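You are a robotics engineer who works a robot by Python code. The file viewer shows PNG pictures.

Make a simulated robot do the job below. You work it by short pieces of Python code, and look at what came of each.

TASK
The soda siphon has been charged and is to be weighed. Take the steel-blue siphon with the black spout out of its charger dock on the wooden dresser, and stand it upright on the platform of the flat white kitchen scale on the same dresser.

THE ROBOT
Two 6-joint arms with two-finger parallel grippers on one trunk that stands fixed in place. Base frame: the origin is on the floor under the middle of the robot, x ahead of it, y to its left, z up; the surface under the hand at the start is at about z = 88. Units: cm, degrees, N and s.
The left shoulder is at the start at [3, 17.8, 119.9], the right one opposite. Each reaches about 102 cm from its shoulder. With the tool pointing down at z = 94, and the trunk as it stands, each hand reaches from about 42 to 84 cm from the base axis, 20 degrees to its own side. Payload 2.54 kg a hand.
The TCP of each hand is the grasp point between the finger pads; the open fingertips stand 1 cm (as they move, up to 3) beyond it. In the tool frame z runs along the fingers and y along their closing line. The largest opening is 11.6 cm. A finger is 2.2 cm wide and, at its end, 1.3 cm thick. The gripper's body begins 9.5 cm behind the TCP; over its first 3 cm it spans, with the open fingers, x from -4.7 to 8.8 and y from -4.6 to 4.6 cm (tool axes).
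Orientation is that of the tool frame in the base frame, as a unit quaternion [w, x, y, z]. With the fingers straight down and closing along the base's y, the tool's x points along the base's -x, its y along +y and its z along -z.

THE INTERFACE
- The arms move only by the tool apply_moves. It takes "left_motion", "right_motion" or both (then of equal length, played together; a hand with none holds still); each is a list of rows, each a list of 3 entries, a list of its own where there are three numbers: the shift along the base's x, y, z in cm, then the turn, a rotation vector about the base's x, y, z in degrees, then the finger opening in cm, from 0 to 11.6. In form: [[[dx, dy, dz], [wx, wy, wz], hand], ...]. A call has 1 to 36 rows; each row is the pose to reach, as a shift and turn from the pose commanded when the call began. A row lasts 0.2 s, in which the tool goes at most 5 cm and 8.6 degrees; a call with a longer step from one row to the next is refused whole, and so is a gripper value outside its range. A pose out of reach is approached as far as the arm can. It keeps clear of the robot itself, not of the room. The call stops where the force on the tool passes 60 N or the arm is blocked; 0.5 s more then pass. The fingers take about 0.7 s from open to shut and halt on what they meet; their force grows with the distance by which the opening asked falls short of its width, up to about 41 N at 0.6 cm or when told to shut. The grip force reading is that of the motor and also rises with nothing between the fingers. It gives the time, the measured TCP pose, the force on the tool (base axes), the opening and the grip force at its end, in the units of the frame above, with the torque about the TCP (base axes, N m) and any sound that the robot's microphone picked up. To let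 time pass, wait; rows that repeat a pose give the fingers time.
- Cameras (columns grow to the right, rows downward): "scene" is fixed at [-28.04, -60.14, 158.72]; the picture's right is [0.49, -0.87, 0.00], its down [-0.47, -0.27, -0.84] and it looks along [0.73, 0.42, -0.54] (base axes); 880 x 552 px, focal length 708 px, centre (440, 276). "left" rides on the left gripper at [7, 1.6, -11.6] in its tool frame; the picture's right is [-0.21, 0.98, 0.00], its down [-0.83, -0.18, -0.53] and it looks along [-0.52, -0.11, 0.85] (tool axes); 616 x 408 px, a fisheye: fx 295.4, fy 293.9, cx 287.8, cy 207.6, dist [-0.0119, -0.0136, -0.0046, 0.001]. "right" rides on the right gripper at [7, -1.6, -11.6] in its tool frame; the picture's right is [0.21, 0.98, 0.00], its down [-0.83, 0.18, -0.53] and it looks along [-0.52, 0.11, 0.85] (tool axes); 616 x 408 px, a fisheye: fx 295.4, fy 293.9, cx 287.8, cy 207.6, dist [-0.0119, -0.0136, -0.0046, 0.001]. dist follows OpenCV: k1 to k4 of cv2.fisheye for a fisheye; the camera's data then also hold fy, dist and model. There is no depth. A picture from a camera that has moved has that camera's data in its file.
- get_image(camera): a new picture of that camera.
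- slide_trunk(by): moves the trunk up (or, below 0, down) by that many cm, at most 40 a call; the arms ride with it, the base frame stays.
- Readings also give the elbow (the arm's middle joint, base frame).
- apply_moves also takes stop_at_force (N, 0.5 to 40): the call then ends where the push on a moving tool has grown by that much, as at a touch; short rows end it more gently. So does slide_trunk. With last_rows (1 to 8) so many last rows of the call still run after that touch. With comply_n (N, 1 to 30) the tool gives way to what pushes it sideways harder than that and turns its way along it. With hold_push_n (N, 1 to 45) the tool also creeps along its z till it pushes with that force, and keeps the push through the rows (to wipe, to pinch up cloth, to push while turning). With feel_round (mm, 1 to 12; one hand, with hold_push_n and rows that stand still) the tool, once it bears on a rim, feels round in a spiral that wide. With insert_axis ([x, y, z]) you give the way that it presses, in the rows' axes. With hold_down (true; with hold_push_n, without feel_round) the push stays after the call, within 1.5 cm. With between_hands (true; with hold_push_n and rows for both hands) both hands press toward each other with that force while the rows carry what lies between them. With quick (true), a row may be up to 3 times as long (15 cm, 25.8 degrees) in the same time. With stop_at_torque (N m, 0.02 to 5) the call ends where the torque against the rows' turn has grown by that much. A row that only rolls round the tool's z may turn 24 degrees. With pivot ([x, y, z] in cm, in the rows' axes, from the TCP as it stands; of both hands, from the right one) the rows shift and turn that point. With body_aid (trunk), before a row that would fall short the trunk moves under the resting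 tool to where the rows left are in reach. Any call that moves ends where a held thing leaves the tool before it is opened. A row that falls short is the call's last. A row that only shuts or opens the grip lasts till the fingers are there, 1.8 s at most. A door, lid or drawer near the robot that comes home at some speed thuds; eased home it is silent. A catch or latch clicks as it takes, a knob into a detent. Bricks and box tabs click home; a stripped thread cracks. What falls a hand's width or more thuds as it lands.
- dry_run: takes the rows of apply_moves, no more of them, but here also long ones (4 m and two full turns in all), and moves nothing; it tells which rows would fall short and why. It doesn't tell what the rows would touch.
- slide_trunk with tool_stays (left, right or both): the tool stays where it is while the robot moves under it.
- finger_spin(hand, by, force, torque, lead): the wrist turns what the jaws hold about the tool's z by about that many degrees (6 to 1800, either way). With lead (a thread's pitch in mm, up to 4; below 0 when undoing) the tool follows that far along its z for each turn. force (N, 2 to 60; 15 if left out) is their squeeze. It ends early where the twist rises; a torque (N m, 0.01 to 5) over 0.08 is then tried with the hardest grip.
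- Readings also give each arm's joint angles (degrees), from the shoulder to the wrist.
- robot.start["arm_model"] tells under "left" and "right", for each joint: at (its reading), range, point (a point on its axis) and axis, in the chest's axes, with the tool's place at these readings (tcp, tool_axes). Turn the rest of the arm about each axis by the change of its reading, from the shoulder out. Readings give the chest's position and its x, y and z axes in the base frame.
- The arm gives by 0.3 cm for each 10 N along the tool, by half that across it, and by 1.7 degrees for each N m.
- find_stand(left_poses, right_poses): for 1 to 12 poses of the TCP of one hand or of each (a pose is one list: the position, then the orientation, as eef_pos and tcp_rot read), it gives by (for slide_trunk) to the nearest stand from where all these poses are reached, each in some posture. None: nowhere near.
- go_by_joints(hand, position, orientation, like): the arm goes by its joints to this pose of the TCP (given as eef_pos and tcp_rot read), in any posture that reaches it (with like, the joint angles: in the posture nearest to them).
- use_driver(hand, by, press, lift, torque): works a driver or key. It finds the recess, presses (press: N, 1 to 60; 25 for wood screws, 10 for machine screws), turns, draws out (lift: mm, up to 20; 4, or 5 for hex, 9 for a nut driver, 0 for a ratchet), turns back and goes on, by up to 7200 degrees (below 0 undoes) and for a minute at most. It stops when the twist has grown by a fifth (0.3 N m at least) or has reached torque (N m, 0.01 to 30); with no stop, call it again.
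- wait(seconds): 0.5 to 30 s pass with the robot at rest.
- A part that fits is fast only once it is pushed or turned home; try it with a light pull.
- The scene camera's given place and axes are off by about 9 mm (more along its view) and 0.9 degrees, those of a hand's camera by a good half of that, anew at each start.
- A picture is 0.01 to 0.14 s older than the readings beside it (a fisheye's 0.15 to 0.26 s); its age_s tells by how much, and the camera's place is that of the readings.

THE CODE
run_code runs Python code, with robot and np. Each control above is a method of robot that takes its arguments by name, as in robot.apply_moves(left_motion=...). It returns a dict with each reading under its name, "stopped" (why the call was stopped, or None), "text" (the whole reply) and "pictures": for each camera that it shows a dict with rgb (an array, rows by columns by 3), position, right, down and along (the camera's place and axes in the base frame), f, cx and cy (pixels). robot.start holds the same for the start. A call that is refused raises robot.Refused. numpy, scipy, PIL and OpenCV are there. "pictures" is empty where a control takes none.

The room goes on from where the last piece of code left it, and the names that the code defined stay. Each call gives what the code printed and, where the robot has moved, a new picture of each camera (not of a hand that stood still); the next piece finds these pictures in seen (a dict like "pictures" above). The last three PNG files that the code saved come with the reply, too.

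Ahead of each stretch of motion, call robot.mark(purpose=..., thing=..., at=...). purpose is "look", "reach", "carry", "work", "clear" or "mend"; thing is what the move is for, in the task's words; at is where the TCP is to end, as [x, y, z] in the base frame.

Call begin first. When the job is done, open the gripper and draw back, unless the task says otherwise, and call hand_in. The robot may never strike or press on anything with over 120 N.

Request:
begin()

```text
The code runs in /workdir/runs/start0.
t: 0.0
left_eef_pos: [49.11, 31.32, 128.46]
left_tcp_rot: [0.0, 0.001, 1.0, -0.001]
left_force: [-0.7, 0.2, 0.0]
left_ft_torque: [0.01, 0.05, 0.02]
left_grip_width: 11.59
left_finger_force: 0.0
left_joint angles: [16.5, 8.4, 0.0, 93.3, 0.0, 89.9, -16.5]
left_elbow: [8.03, 19.25, 154.79]
right_eef_pos: [31.65, -44.47, 126.04]
right_tcp_rot: [-0.001, 0.0, 1.0, 0.0]
right_force: [0.1, 0.2, 0.2]
right_ft_torque: [-0.01, 0.0, -0.01]
right_grip_width: 11.58
right_finger_force: 0.0
right_joint angles: [43.3, -5.7, 0.0, 97.7, 0.0, 90.0, -43.3]
right_elbow: [0.24, -15.27, 154.76]
trunk travel left (down, up): [-24.7, 29.3]
chest position: [0.31, -0.0, 119.88]
chest axes: [[1.0, 0.0, -0.0019], [0.0, 1.0, 0.0002], [0.0019, -0.0002, 1.0]]
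at 0 s; pictures: scene, right, left
```

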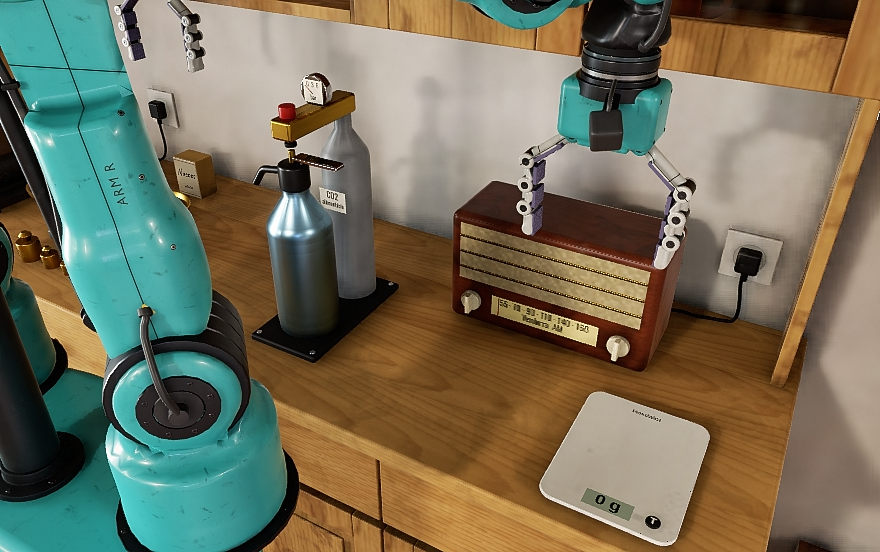

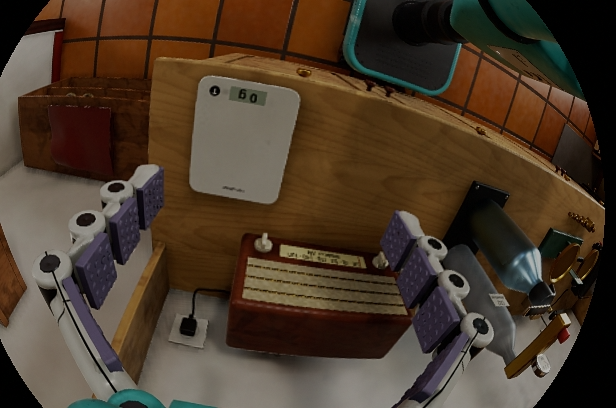

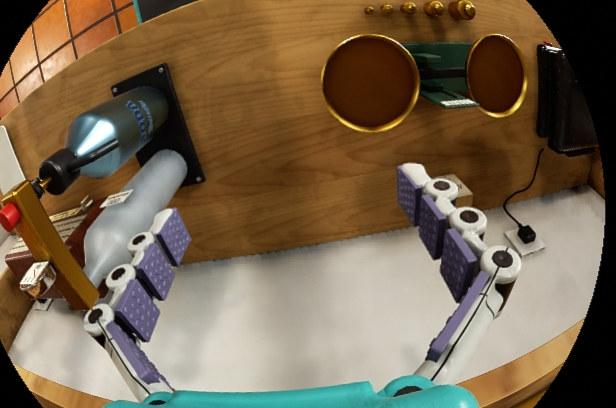

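```python
from PIL import Image
import cv2
S=robot.start
print(S.keys())
P=S['pictures']
for k,v in P.items():
    print(k,{a:(b if a!='rgb' else b.shape) for a,b in v.items()})
print(S['arm_model'])
def crop(p,box,s,name):
    im=Image.fromarray(p['rgb']).crop(box)
    im=im.resize((int(im.width*s),int(im.height*s)),Image.LANCZOS); im.save(name)
crop(P['scene'],(230,50,420,380),4,'a.png')
crop(P['left'],(0,40,230,330),4,'b.png')
crop(P['right'],(420,160,616,400),5,'c.png')
```

```text
dict_keys(['stopped', 'text', 't', 'left_eef_pos', 'left_tcp_rot', 'left_force', 'left_ft_torque', 'left_grip_width', 'left_finger_force', 'left_joint angles', 'left_elbow', 'right_eef_pos', 'right_tcp_rot', 'right_force', 'right_ft_torque', 'right_grip_width', 'right_finger_force', 'right_joint angles', 'right_elbow', 'trunk travel left (down, up)', 'chest position', 'chest axes', 'pictures', 'arm_model'])
scene {'position': array([-28.04, -60.14, 158.72]), 'right': array([ 0.4942, -0.8693,  0.    ]), 'down': array([-0.4689, -0.2666, -0.842 ]), 'along': array([ 0.732 ,  0.4162, -0.5394]), 'f': 708.5, 'cx': 440.0, 'cy': 276.0, 'age_s': 0.036, 'rgb': (552, 880, 3)}
right {'position': array([ 24.51, -46.06, 137.63]), 'right': array([-2.137e-01,  9.769e-01, -2.000e-04]), 'down': array([0.8259, 0.1807, 0.5342]), 'along': array([ 0.5218,  0.1139, -0.8453]), 'f': 295.4, 'cx': 287.8, 'cy': 207.6, 'fy': 293.9, 'dist': array([-0.0119, -0.0136, -0.0046,  0.001 ]), 'model': 'fisheye', 'age_s': 0.178, 'rgb': (408, 616, 3)}
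left {'position': array([ 42.03,  32.89, 140.12]), 'right': array([2.129e-01, 9.770e-01, 7.000e-04]), 'down': array([ 0.8261, -0.1804,  0.5338]), 'along': array([ 0.5216, -0.113 , -0.8457]), 'f': 295.4, 'cx': 287.8, 'cy': 207.6, 'fy': 293.9, 'dist': array([-0.0119, -0.0136, -0.0046,  0.001 ]), 'model': 'fisheye', 'age_s': 0.24, 'rgb': (408, 616, 3)}
{'left': {'at': [16.5, 8.4, 0.0, 93.29, 0.04, 89.91, -16.51], 'range': [[-129.0, 129.0], [-52.0, 84.0], [0.0, 0.0], [28.0, 167.0], [-164.0, 164.0], [-115.0, 115.0], [-172.0, 172.0]], 'point': [[2.8, 17.83, -16.24], [2.77, 17.84, 0.13], [4.23, 18.28, 10.63], [7.65, 19.31, 35.12], [38.9, 28.56, 33.31], [48.49, 31.4, 33.32], [48.51, 31.4, 26.82]], 'axis': [[-0.0019, 0.0002, 1.0], [0.0, 0.0, 0.0], [0.0, 0.0, 0.0], [0.0, 0.0, 0.0], [-0.9588, -0.284, -0.0018], [-0.284, 0.9588, -0.0014], [-0.0036, 0.0004, 1.0]], 'slides': [False, False, False, False, False, False, False], 'tcp': [48.58, 31.39, 8.82], 'tool_axes': [[-1.0, 0.0003, -0.0036], [0.0003, 1.0, -0.0004], [0.0036, -0.0004, -1.0]]}, 'right': {'at': [43.27, -5.74, 0.0, 97.72, 0.03, 89.96, -43.27], 'range': [[-129.0, 129.0], [-52.0, 84.0], [0.0, 0.0], [28.0, 167.0], [-164.0, 164.0], [-115.0, 115.0], [-172.0, 172.0]], 'point': [[2.8, -17.79, -16.23], [2.77, -17.79, 0.14], [1.98, -17.06, 10.69], [0.13, -15.36, 35.32], [23.68, -37.53, 30.98], [30.96, -44.39, 31.0], [30.98, -44.39, 24.5]], 'axis': [[0.0019, -0.0002, -1.0], [0.0, 0.0, 0.0], [0.0, 0.0, 0.0], [0.0, 0.0, 0.0], [0.7281, -0.6855, 0.0015], [0.6855, 0.7281, 0.0018], [0.0029, -0.0003, -1.0]], 'slides': [False, False, False, False, False, False, False], 'tcp': [31.04, -44.39, 6.5], 'tool_axes': [[-1.0, 0.0, -0.0029], [0.0, 1.0, -0.0003], [0.0029, -0.0003, -1.0]]}}
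at 0 s; pictures: a.png, b.png, c.png
```

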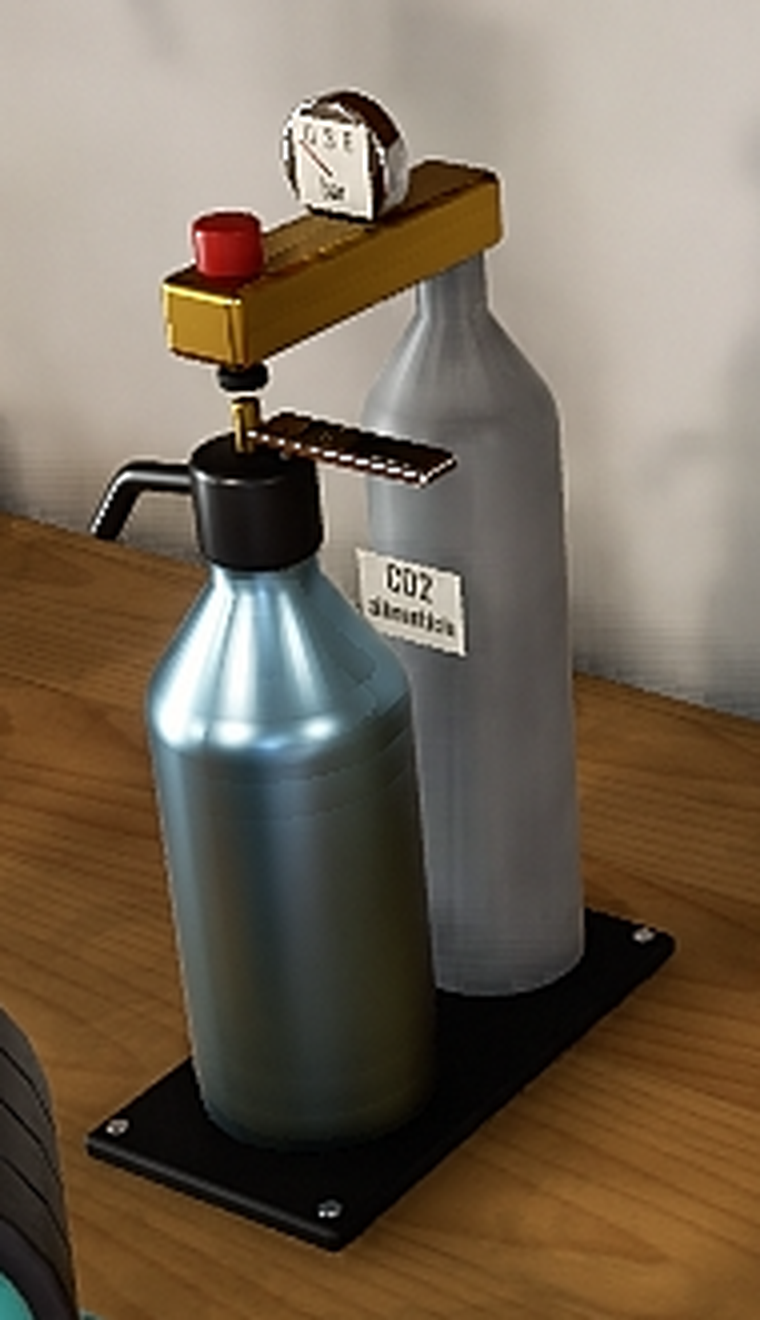

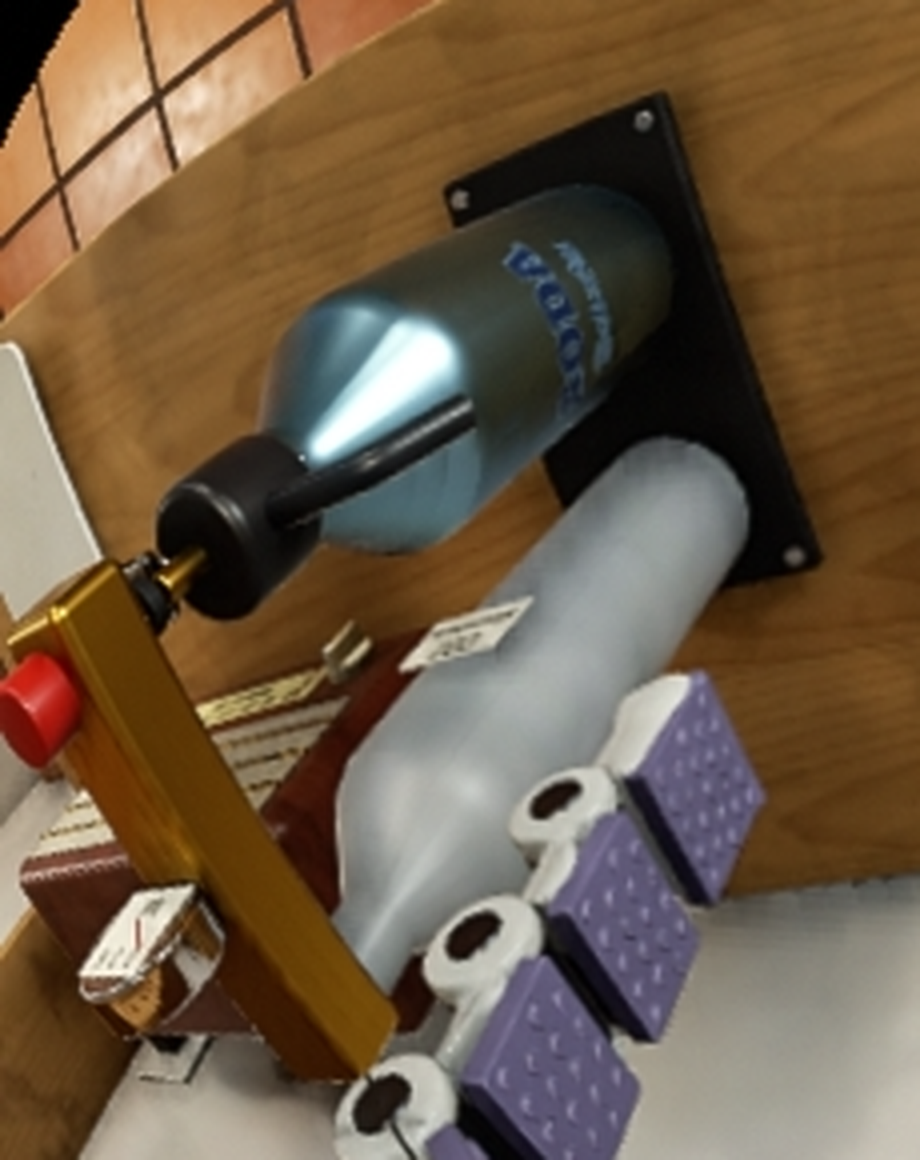

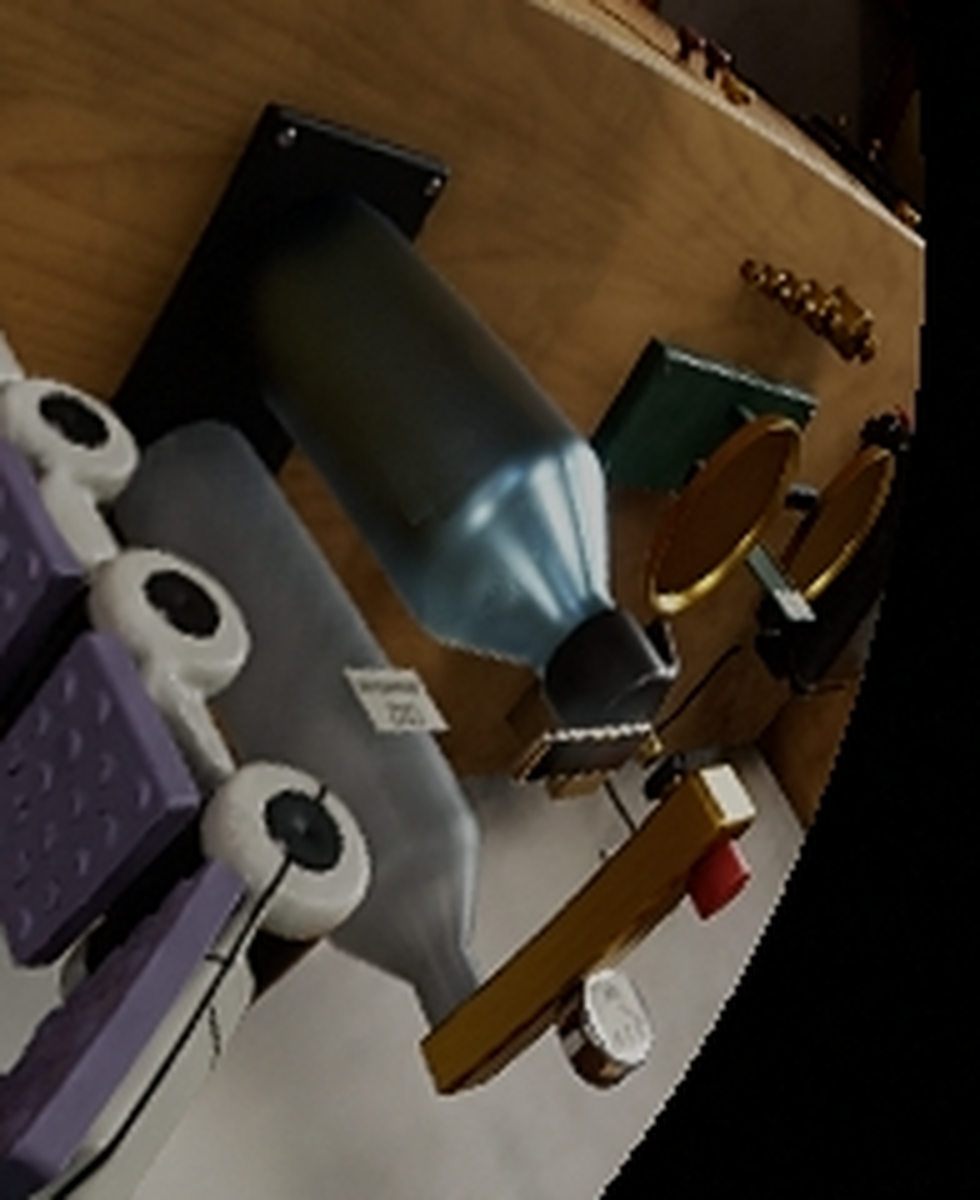

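```python
from scipy.spatial.transform import Rotation as Rot
from scipy.optimize import least_squares
np.set_printoptions(precision=2,suppress=True)
def ray(p,u,v):
    if p.get('model')=='fisheye':
        K=np.array([[p['f'],0,p['cx']],[0,p['fy'],p['cy']],[0,0,1]])
        x,y=cv2.fisheye.undistortPoints(np.array([[[u,v]]],float),K,np.array(p['dist'],float))[0,0]
    else:
        x,y=(u-p['cx'])/p['f'],(v-p['cy'])/p['f']
    d=x*p['right']+y*p['down']+p['along']
    return np.array(p['position'],float),d/np.linalg.norm(d)
def proj(p,X):
    X=np.atleast_2d(X)-p['position']
    x,y,z=X@p['right'],X@p['down'],X@p['along']
    if p.get('model')=='fisheye':
        r=np.hypot(x,y);t=np.arctan2(r,z);k=p['dist']
        td=t*(1+k[0]*t**2+k[1]*t**4+k[2]*t**6+k[3]*t**8)
        return np.c_[p['cx']+p['f']*td*x/r,p['cy']+p['fy']*td*y/r]
    return np.c_[p['cx']+p['f']*x/z,p['cy']+p['f']*y/z]
def tri(obs):
    A=np.zeros((3,3));b=np.zeros(3);R=[ray(*o) for o in obs]
    for o,d in R:
        M=np.eye(3)-np.outer(d,d);A+=M;b+=M@o
    X=np.linalg.solve(A,b)
    return X,np.array([np.linalg.norm(np.cross(X-o,d)) for o,d in R])
def onz(p,u,v,z):
    o,d=ray(p,u,v);return o+d*(z-o[2])/d[2]
sc,L,R_=P['scene'],P['left'],P['right']
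a=lambda x,y:(sc,230+x/4-.5,50+y/4-.5)
b=lambda x,y:(L,x/4-.5,40+y/4-.5)
c=lambda x,y:(R_,420+x/5-.5,160+y/5-.5)
pts={'screw FL':[a(117,1127),b(644,120),c(433,187)],
'screw FR':[a(329,1210),b(460,200),c(287,136)],
'stem top':[a(245,403),b(168,583),c(655,750)],
'red top':[a(227,222),b(22,712),c(730,895)],
'label':[a(412,600),b(467,634),c(396,700)],
'cap top':[a(253,455),b(197,552)],
'spout tip':[a(100,535),b(470,412)]}
for k,v in pts.items(): print(k,*tri(v))
print('BR screw',onz(*a(644,934),89),'BL',onz(*b(794,555),89))
crop(sc,(430,170,880,552),2.6,'a.png')
crop(R_,(130,30,430,380),3.4,'b.png')
crop(sc,(0,0,880,552),1.8,'c.png')
```

```text
screw FL [39.64 10.89 88.7 ] [1.74 0.96 0.93]
screw FR [39.68  0.05 88.65] [1.69 0.94 0.87]
stem top [ 46.11   5.96 119.19] [1.21 0.7  0.61]
red top [ 46.16   6.14 125.96] [1.07 0.39 0.81]
label [ 54.66   5.6  107.76] [1.54 0.69 0.95]
cap top [ 45.6    5.7  117.35] [1.03 1.03]
spout tip [ 45.62  13.53 112.36] [1.31 1.31]
BR screw [60.15  0.23 89.  ] BL [62.96 10.07 89.  ]
at 0 s; pictures: a.png, b.png, c.png
```

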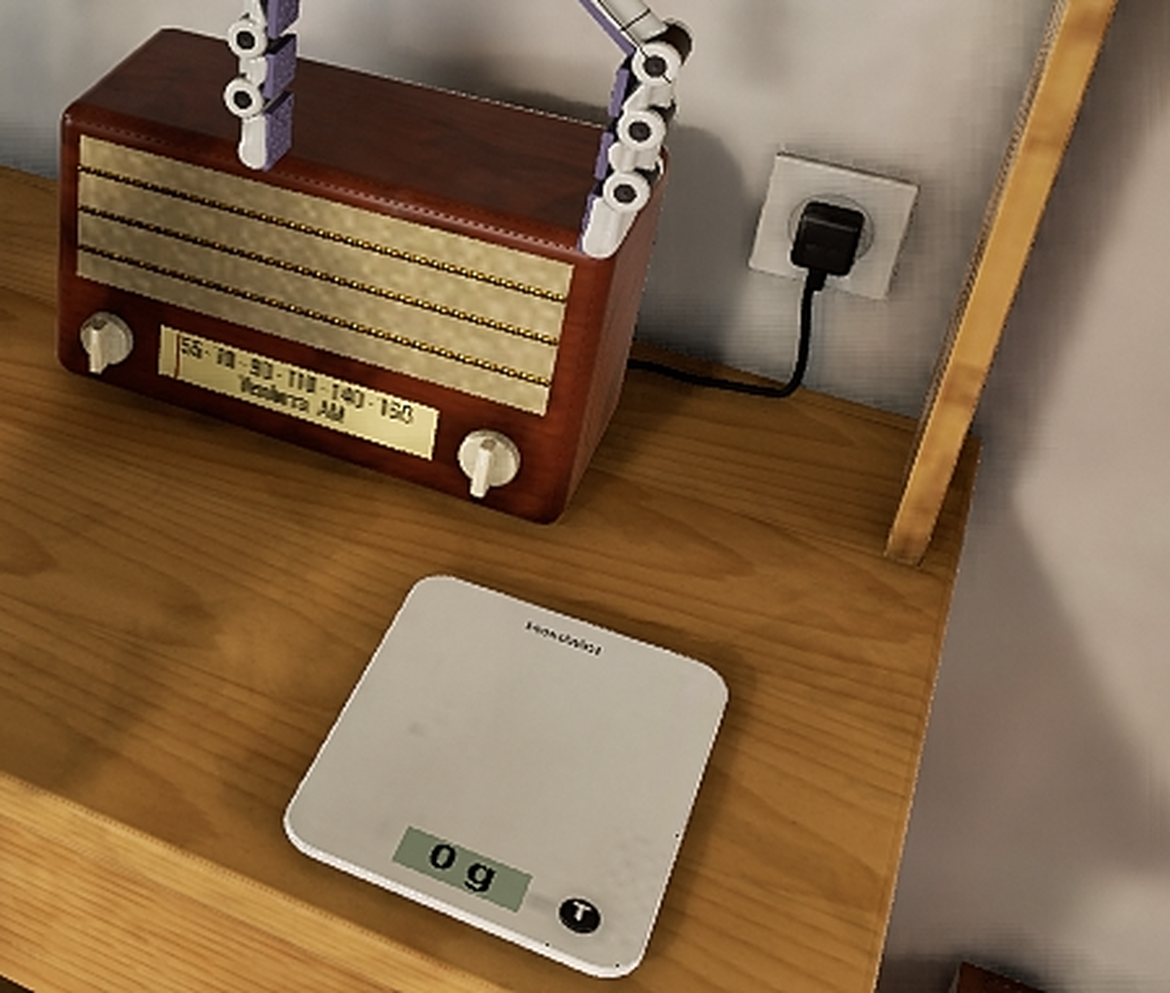

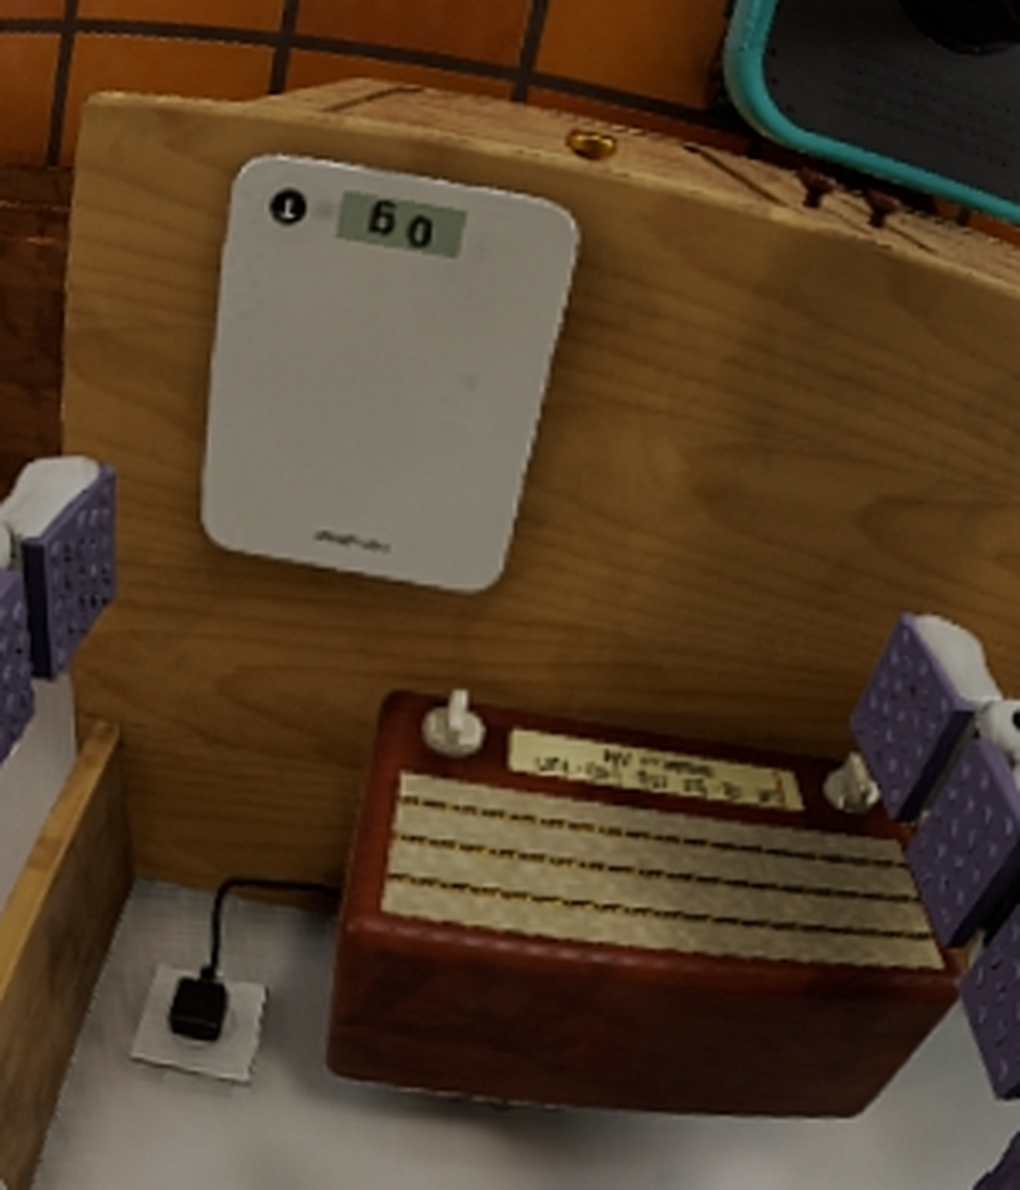

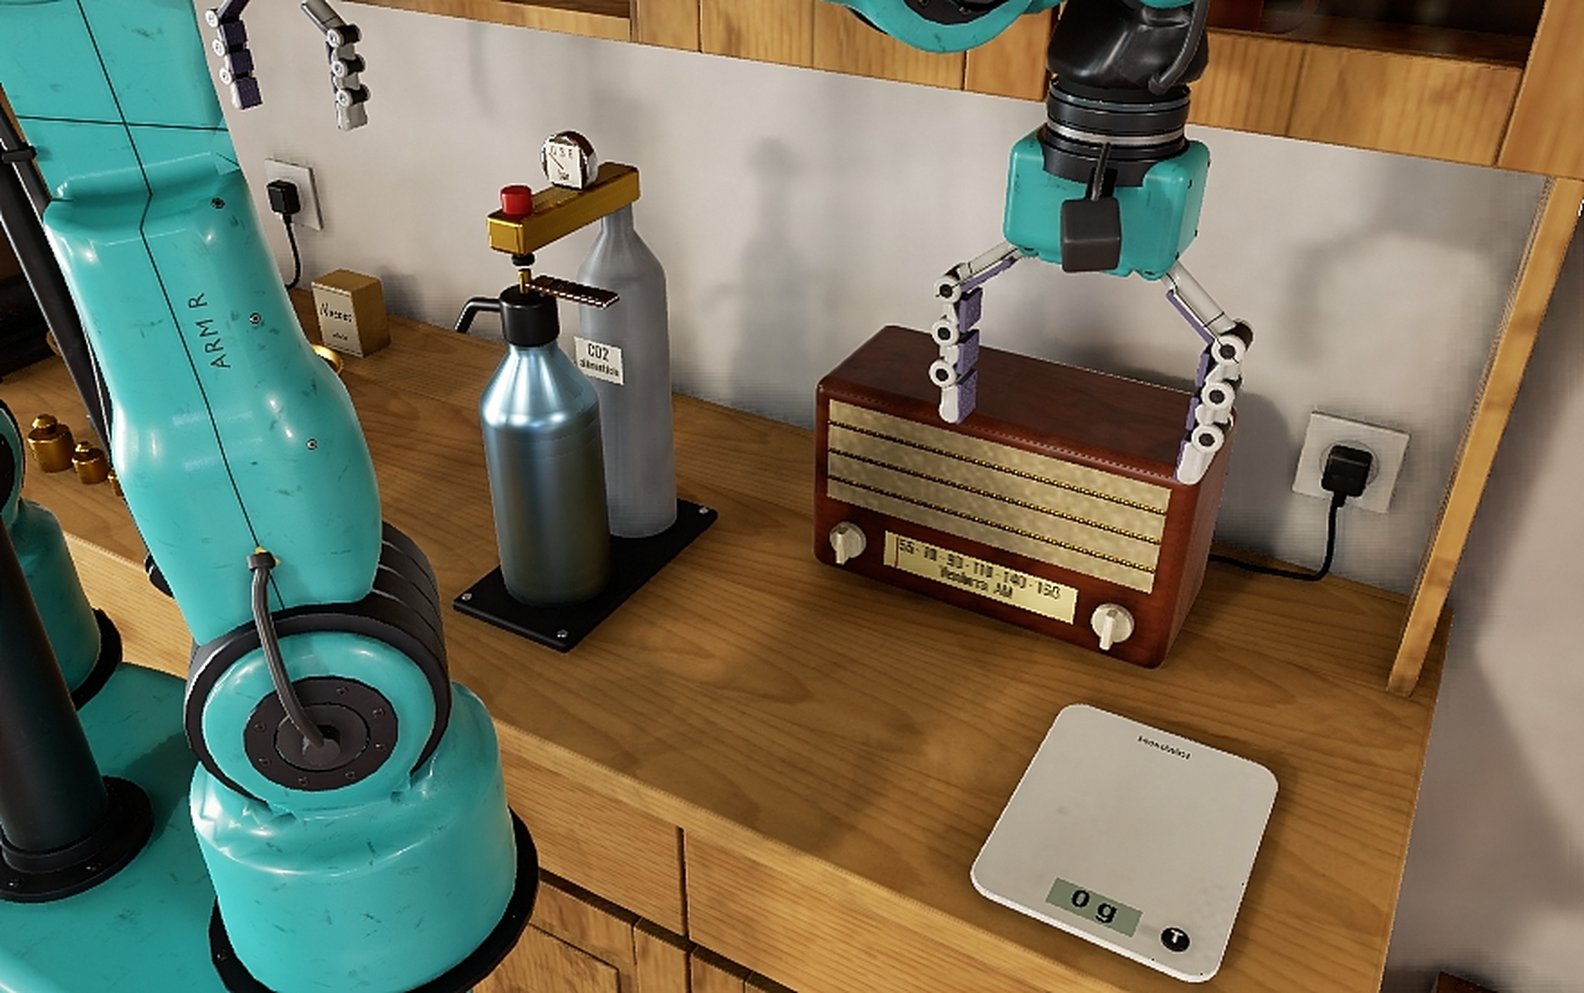

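```python
d=lambda x,y:(sc,430+x/2.6-.5,170+y/2.6-.5)
e=lambda x,y:(R_,130+x/3.4-.5,30+y/3.4-.5)
pts.update({'T':[d(580,914),e(288,207)],
'dispFL':[d(408,826),e(460,257)],'dispFR':[d(531,877),e(336,238)],'dispNR':[d(518,912),e(343,191)],'dispNL':[d(391,859),e(466,211)],
'brand':[d(563,638),e(352,542)],
'gTL':[d(81,135),e(943,968)],'gTR':[d(574,265),e(383,910)],'gBR':[d(546,415),e(402,772)],'gBL':[d(77,274),e(897,842)],
'dTL':[d(162,324),e(803,808)],'dTR':[d(439,408),e(509,768)],'dBR':[d(432,459),e(512,731)],'dBL':[d(160,373),e(793,772)],
'sTL':[d(779,152),e(248,1080)],'sTR':[d(918,184),e(131,1056)],'sBL':[d(751,265),e(266,987)],'sBR':[d(884,297),e(160,964)]})
sc['name']='scene';L['name']='left';R_['name']='right'
def corr(p,x):
    q=dict(p);A=np.c_[p['right'],p['down'],p['along']]
    q['position']=p['position']+A@x[:3]
    B=A@Rot.from_rotvec(np.radians(x[3:6])).as_matrix()
    q['right'],q['down'],q['along']=B.T
    return q
names=['scene','left','right']
def BA(pts,known={},verbose=True):
    keys=list(pts)
    X0=np.array([tri(pts[k])[0] if k not in known else known[k][0] for k in keys])
    def res(z):
        C={n:z[6*i:6*i+6] for i,n in enumerate(names)};X=z[18:].reshape(-1,3);r=[]
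        for k,x in zip(keys,X):
            for p,u,v in pts[k]:
                r+=list((proj(corr(p,C[p['name']]),x)[0]-[u,v])/0.7)
            if k in known: r+=list((x-known[k][0])/known[k][1])
        r+=list(C['scene']/[.45,.45,.8,.52,.52,.52])+list(C['left']/.3)+list(C['right']/.3)
        D=dict(zip(keys,X))
        r.append((D['screw FL'][2]-D['screw FR'][2])/.05)
        for k in ['dispFL','dispFR','dispNR','dispNL','brand']: r.append((D[k][2]-D['T'][2])/.1)
        r.append((D['gTL'][2]-D['gTR'][2])/.05);r.append((D['gBL'][2]-D['gBR'][2])/.05)
        r+=list((D['gTL']-D['gBL'])[:2]/.05)+list((D['gTR']-D['gBR'])[:2]/.05)
        r+=list((D['red top']-D['stem top'])[:2]/.15)
        return np.array(r)
    s=least_squares(res,np.r_[np.zeros(18),X0.ravel()],loss='soft_l1')
    C={n:s.x[6*i:6*i+6] for i,n in enumerate(names)};D=dict(zip(keys,s.x[18:].reshape(-1,3)))
    if verbose:
        print(C,s.cost)
        for k in keys: print(k,D[k],[np.round(np.linalg.norm(proj(corr(p,C[p['name']]),D[k])[0]-[u,v]),1).item() for p,u,v in pts[k]])
    return C,D
C,D=BA(pts)
scc=corr(sc,C['scene'])
for h in ['left','right']:
    t=np.array(S[h+'_eef_pos'])
    print(h,proj(scc,[t+[0,5.8,-1],t+[0,-5.8,-1]]),proj(sc,[t+[0,5.8,-1],t+[0,-5.8,-1]]))
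crop(sc,(490,60,720,290),5,'a.png')
crop(sc,(100,0,230,90),8,'b.png')
```

```text
{'scene': array([ 0.88, -0.14,  0.47,  0.45,  0.74, -0.19]), 'left': array([ 0.07,  0.03, -0.38, -0.07, -0.05, -0.09]), 'right': array([ 0.05, -0.23,  0.19,  0.34, -0.17,  0.26])} 13.907174074341821
screw FL [40.15  9.93 88.97] [0.0, 0.5, 0.5]
screw FR [40.12 -0.94 88.98] [0.1, 0.1, 0.2]
stem top [ 46.44   4.52 119.28] [0.4, 0.4, 1.0]
red top [ 46.38   4.48 125.99] [0.8, 1.4, 0.7]
label [ 55.16   4.51 107.8 ] [0.0, 0.0, 0.1]
cap top [ 46.36   4.25 117.44] [0.3, 0.3]
spout tip [ 46.58  12.34 112.37] [1.3, 0.9]
T [ 34.01 -56.26  89.44] [0.3, 0.4]
dispFL [ 35.07 -47.66  89.43] [0.2, 0.3]
dispFR [ 35.09 -53.7   89.41] [0.4, 0.5]
dispNR [ 32.76 -53.74  89.43] [0.1, 0.1]
dispNL [ 32.75 -47.69  89.45] [0.3, 0.5]
brand [ 51.68 -50.66  89.43] [0.2, 0.2]
gTL [ 61.89 -15.42 106.05] [0.2, 0.3]
gTR [ 61.89 -45.72 106.05] [0.1, 0.5]
gBR [ 61.89 -45.73  95.97] [0.4, 0.2]
gBL [ 61.9  -15.43  95.97] [0.1, 0.2]
dTL [ 61.24 -21.88  94.64] [0.3, 0.4]
dTR [ 61.44 -39.81  94.58] [0.2, 0.2]
dBR [ 62.36 -39.62  90.1 ] [0.1, 0.1]
dBL [ 61.91 -21.56  90.42] [0.3, 0.4]
sTL [ 85.08 -52.75 104.08] [0.3, 0.5]
sTR [ 85.31 -60.9  104.  ] [0.1, 0.1]
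sBL [ 85.02 -52.84  95.88] [0.2, 0.3]
sBR [ 85.46 -60.93  95.7 ] [0.2, 0.3]
left [[135.    57.11]
 [188.02  67.78]] [[151.03  53.24]
 [203.78  63.48]]
right [[531.07 229.5 ]
 [646.8  259.44]] [[548.43 222.42]
 [664.67 251.71]]
at 0 s; pictures: a.png, b.png
```

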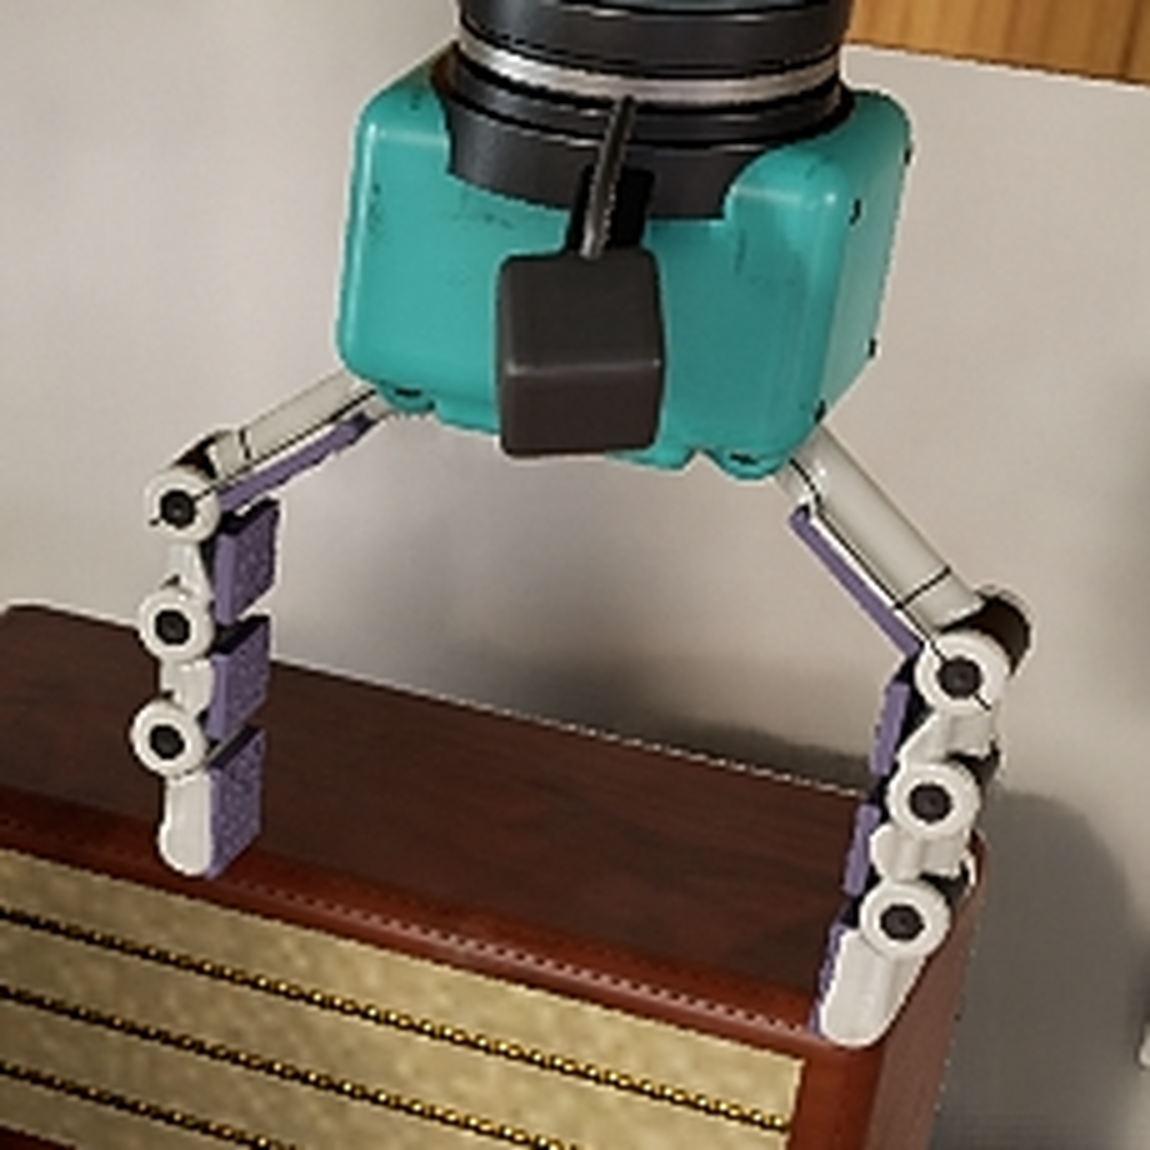

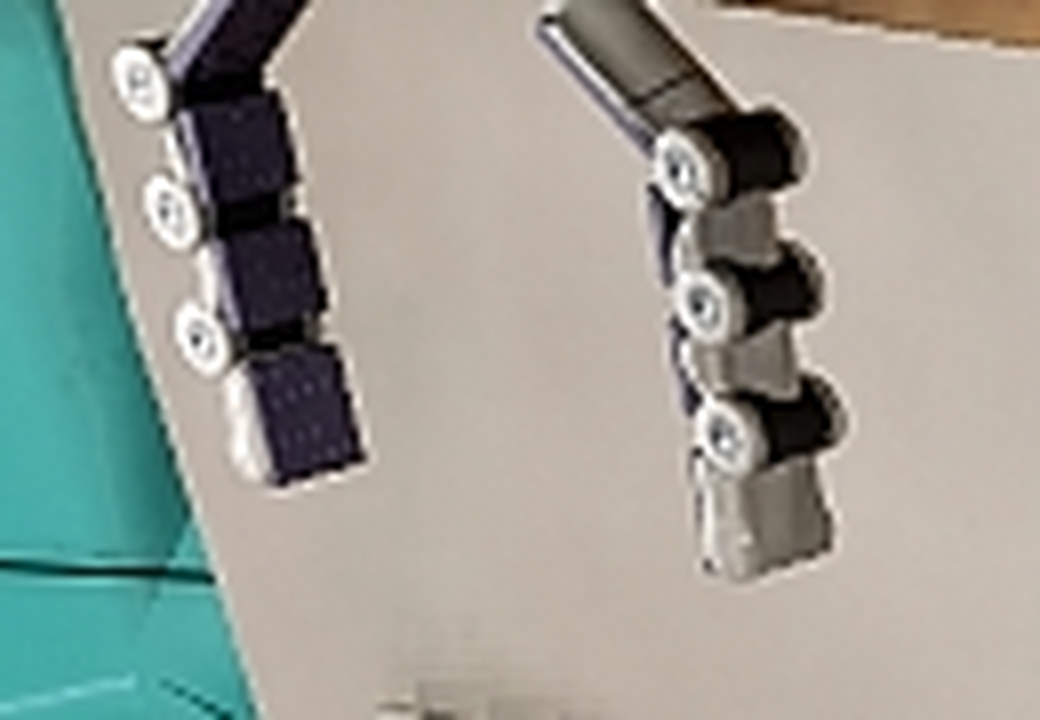

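```python
crop(R_,(100,150,440,290),4,'a.png')
crop(L,(130,150,470,290),4,'b.png')
for h,p in [('left',L),('right',R_)]:
    t=np.array(S[h+'_eef_pos'])
    Q=[t+[sx*1.1,sy*5.8,-1] for sy in (1,-1) for sx in (-1,1)]
    print(h,proj(p,Q),proj(corr(p,C[h]),Q),proj(scc,Q))
crop(sc,(262,120,352,200),12,'c.png')
```

```text
left [[399.8  154.31]
 [401.05 192.93]
 [174.41 198.32]
 [189.78 231.31]] [[396.1  154.72]
 [397.53 192.46]
 [176.09 197.41]
 [190.99 229.7 ]] [[129.41  58.72]
 [140.52  55.52]
 [182.58  69.54]
 [193.38  66.04]]
right [[401.27 199.95]
 [385.8  232.87]
 [175.4  155.88]
 [174.2  194.49]] [[402.73 205.42]
 [387.1  238.54]
 [173.56 162.17]
 [172.83 200.99]] [[526.7  234.12]
 [535.34 224.99]
 [643.57 264.77]
 [649.96 254.25]]
at 0 s; pictures: a.png, b.png, c.png
```

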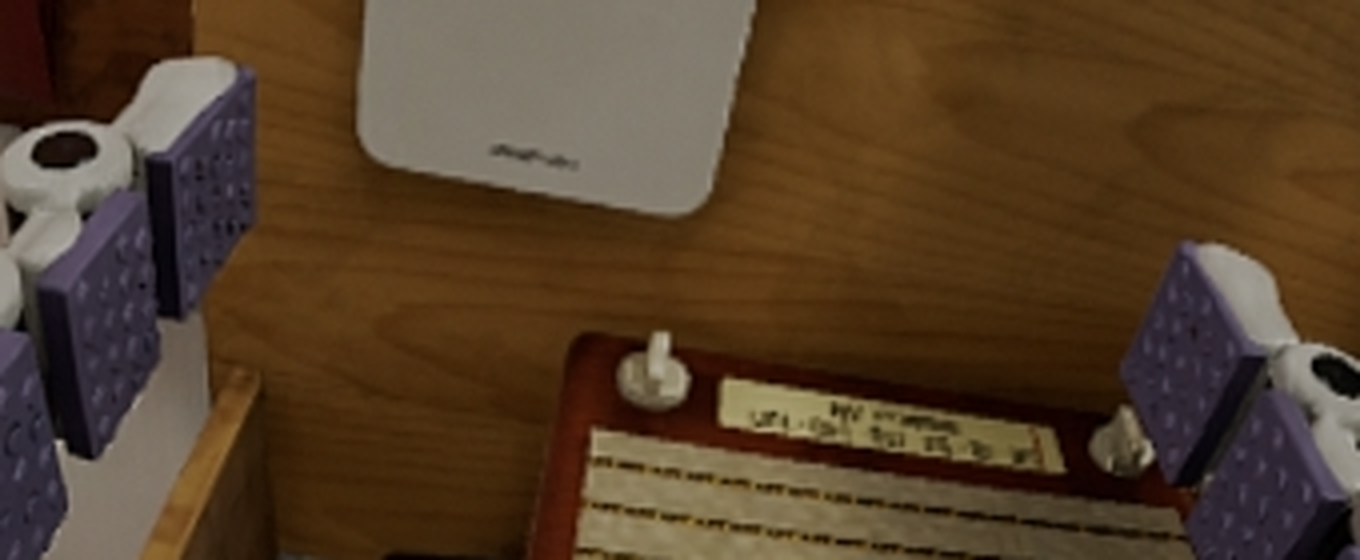

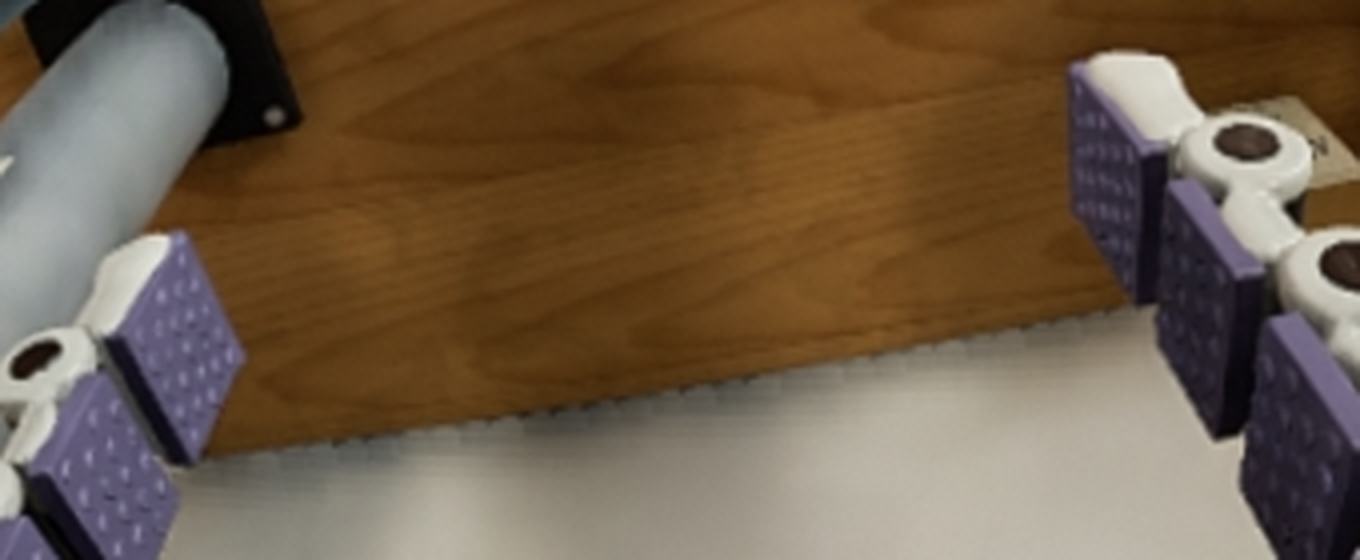

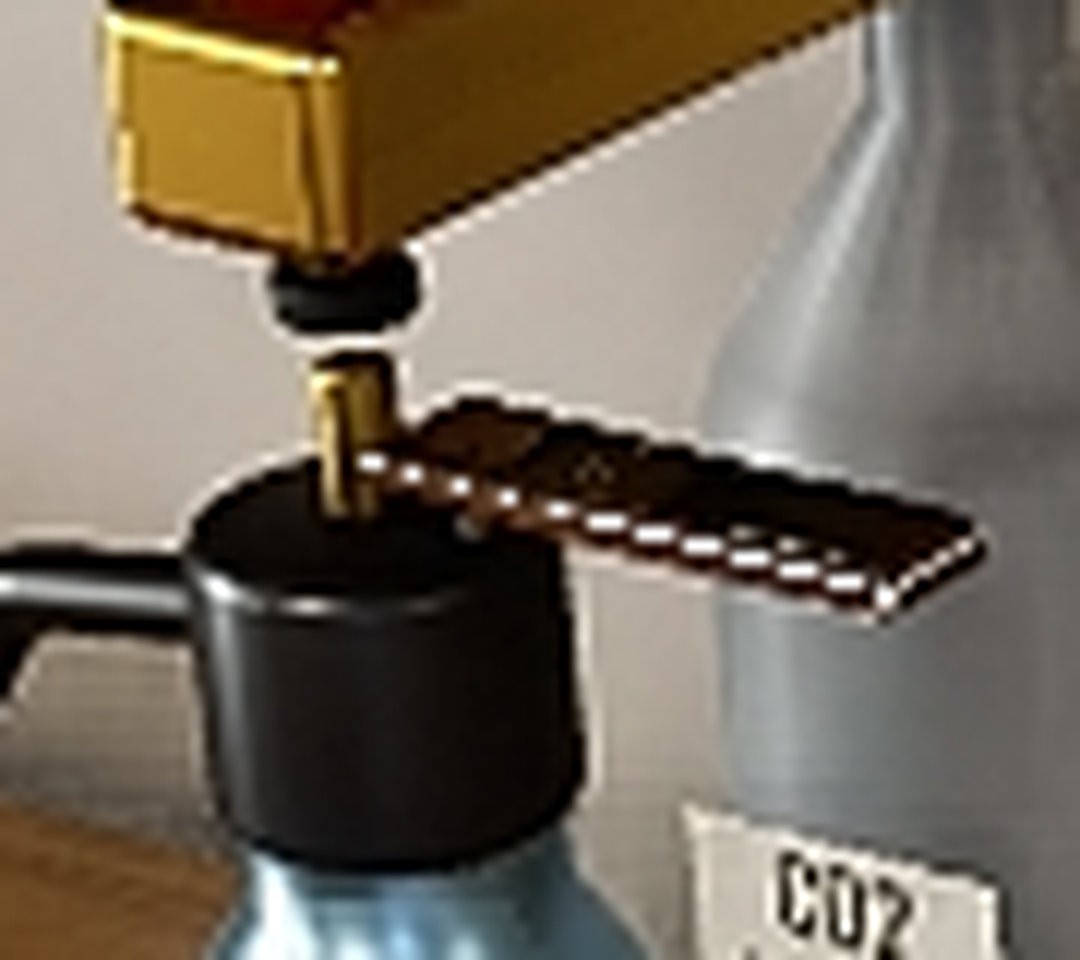

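```python
tips=[('right',-1,-1,[(R_,163,167),(sc,652.5,265.9)]),('right',1,-1,[(R_,163.5,205)]),
('right',-1,1,[(R_,395.3,210.3),(sc,533.1,234.7)]),('right',1,1,[(R_,379.5,241.5),(sc,542.3,225.5)]),
('left',-1,1,[(L,396.5,166),(sc,134.5,60)]),('left',1,1,[(L,397,201.5),(sc,145.5,57)]),
('left',-1,-1,[(L,175.5,207.8),(sc,187.6,71)]),('left',1,-1,[(L,190.8,238.8)])]
def BA(pts,verbose=True):
    keys=list(pts)
    X0=np.array([tri(pts[k])[0] for k in keys])
    def res(z):
        C={n:z[6*i:6*i+6] for i,n in enumerate(names)};g=z[18:21];X=z[21:].reshape(-1,3);r=[]
        for k,x in zip(keys,X):
            for p,u,v in pts[k]:
                r+=list((proj(corr(p,C[p['name']]),x)[0]-[u,v])/0.7)
        for h,sx,sy,obs in tips:
            x=np.array(S[h+'_eef_pos'])+[sx*g[0],sy*g[1],-g[2]]
            for p,u,v in obs: r+=list((proj(corr(p,C[p['name']]),x)[0]-[u,v])/1.0)
        r+=list((g-[1.05,5.8,.9])/[.1,.1,.4])
        r+=list(C['scene']/[.45,.45,.8,.52,.52,.52])+list(C['left']/.3)+list(C['right']/.3)
        D=dict(zip(keys,X))
        r.append((D['screw FL'][2]-D['screw FR'][2])/.05)
        for k in ['dispFL','dispFR','dispNR','dispNL','brand']: r.append((D[k][2]-D['T'][2])/.1)
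        r.append((D['gTL'][2]-D['gTR'][2])/.05);r.append((D['gBL'][2]-D['gBR'][2])/.05)
        r+=list((D['gTL']-D['gBL'])[:2]/.05)+list((D['gTR']-D['gBR'])[:2]/.05)
        r+=list((D['red top']-D['stem top'])[:2]/.15)
        return np.array(r)
    s=least_squares(res,np.r_[np.zeros(18),1.05,5.8,.9,X0.ravel()],loss='soft_l1')
    C={n:s.x[6*i:6*i+6] for i,n in enumerate(names)};D=dict(zip(keys,s.x[21:].reshape(-1,3)))
    if verbose:
        print(C,s.x[18:21],s.cost)
        for k in keys: print(k,D[k],[np.round(np.linalg.norm(proj(corr(p,C[p['name']]),D[k])[0]-[u,v]),1).item() for p,u,v in pts[k]])
    return C,D
C,D=BA(pts)
scc,Lc,Rc=corr(sc,C['scene']),corr(L,C['left']),corr(R_,C['right'])
def overlay(p,curves,box,s,name):
    im=np.array(Image.fromarray(p['rgb']).crop(box).resize((int((box[2]-box[0])*s),int((box[3]-box[1])*s)),Image.LANCZOS))
    for cu in curves:
        uv=(proj(p,cu)+.5-box[:2])*s
        cv2.polylines(im,[np.round(uv).astype(np.int32)],False,(255,0,255),1,cv2.LINE_AA)
    Image.fromarray(im).save(name)
th=np.linspace(0,2*np.pi,60)
circ=lambda x,y,z,r:np.c_[x+r*np.cos(th),y+r*np.sin(th),z+0*th]
bx,by=D['stem top'][:2]
cur=[circ(bx,by,z,r) for z,r in [(89,4.3),(98,4.3),(107.5,4.3),(113.5,2.1),(117.3,2.1),(119.2,.45),(120.2,.8)]]
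overlay(scc,cur,(230,50,420,380),4,'a.png');overlay(Lc,cur,(0,40,230,330),4,'b.png');overlay(Rc,cur,(420,160,616,400),5,'c.png')
```

```text
{'scene': array([ 0.4 , -0.22,  0.54,  0.56,  0.59, -0.2 ]), 'left': array([ 0.1 , -0.39, -0.67, -0.01, -0.06, -0.18]), 'right': array([ 0.42, -0.41,  0.05,  0.14,  0.24,  0.19])} [1.08 5.86 0.85] 20.077513793761625
screw FL [39.59 10.33 89.56] [0.2, 0.3, 0.6]
screw FR [39.59 -0.48 89.56] [0.3, 0.1, 0.4]
stem top [ 45.91   5.05 119.63] [0.7, 0.3, 0.8]
red top [ 45.88   5.03 126.3 ] [1.1, 2.3, 0.9]
label [ 54.53   4.99 108.26] [0.1, 0.3, 0.4]
cap top [ 45.82   4.76 117.8 ] [0.1, 0.1]
spout tip [ 46.    12.77 112.82] [1.4, 0.9]
T [ 33.78 -55.53  89.7 ] [0.3, 0.4]
dispFL [ 34.82 -46.96  89.7 ] [0.0, 0.0]
dispFR [ 34.86 -52.98  89.67] [0.5, 0.6]
dispNR [ 32.54 -53.02  89.69] [0.2, 0.3]
dispNL [ 32.51 -46.99  89.72] [0.4, 0.8]
brand [ 51.4  -49.89  89.69] [0.2, 0.2]
gTL [ 61.42 -14.78 106.41] [0.2, 0.2]
gTR [ 61.38 -45.   106.41] [0.2, 0.3]
gBR [ 61.38 -45.01  96.39] [0.3, 0.1]
gBL [ 61.42 -14.78  96.39] [0.1, 0.1]
dTL [ 60.82 -21.18  95.  ] [0.3, 0.4]
dTR [ 60.99 -39.08  94.96] [0.2, 0.2]
dBR [ 61.96 -38.86  90.47] [0.1, 0.1]
dBL [ 61.49 -20.85  90.81] [0.3, 0.4]
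sTL [ 84.73 -51.92 104.34] [0.4, 0.7]
sTR [ 85.   -60.06 104.22] [0.2, 0.3]
sBL [ 84.74 -51.99  96.11] [0.1, 0.2]
sBR [ 85.27 -60.06  95.88] [0.3, 0.5]
at 0 s; pictures: a.png, b.png, c.png
```

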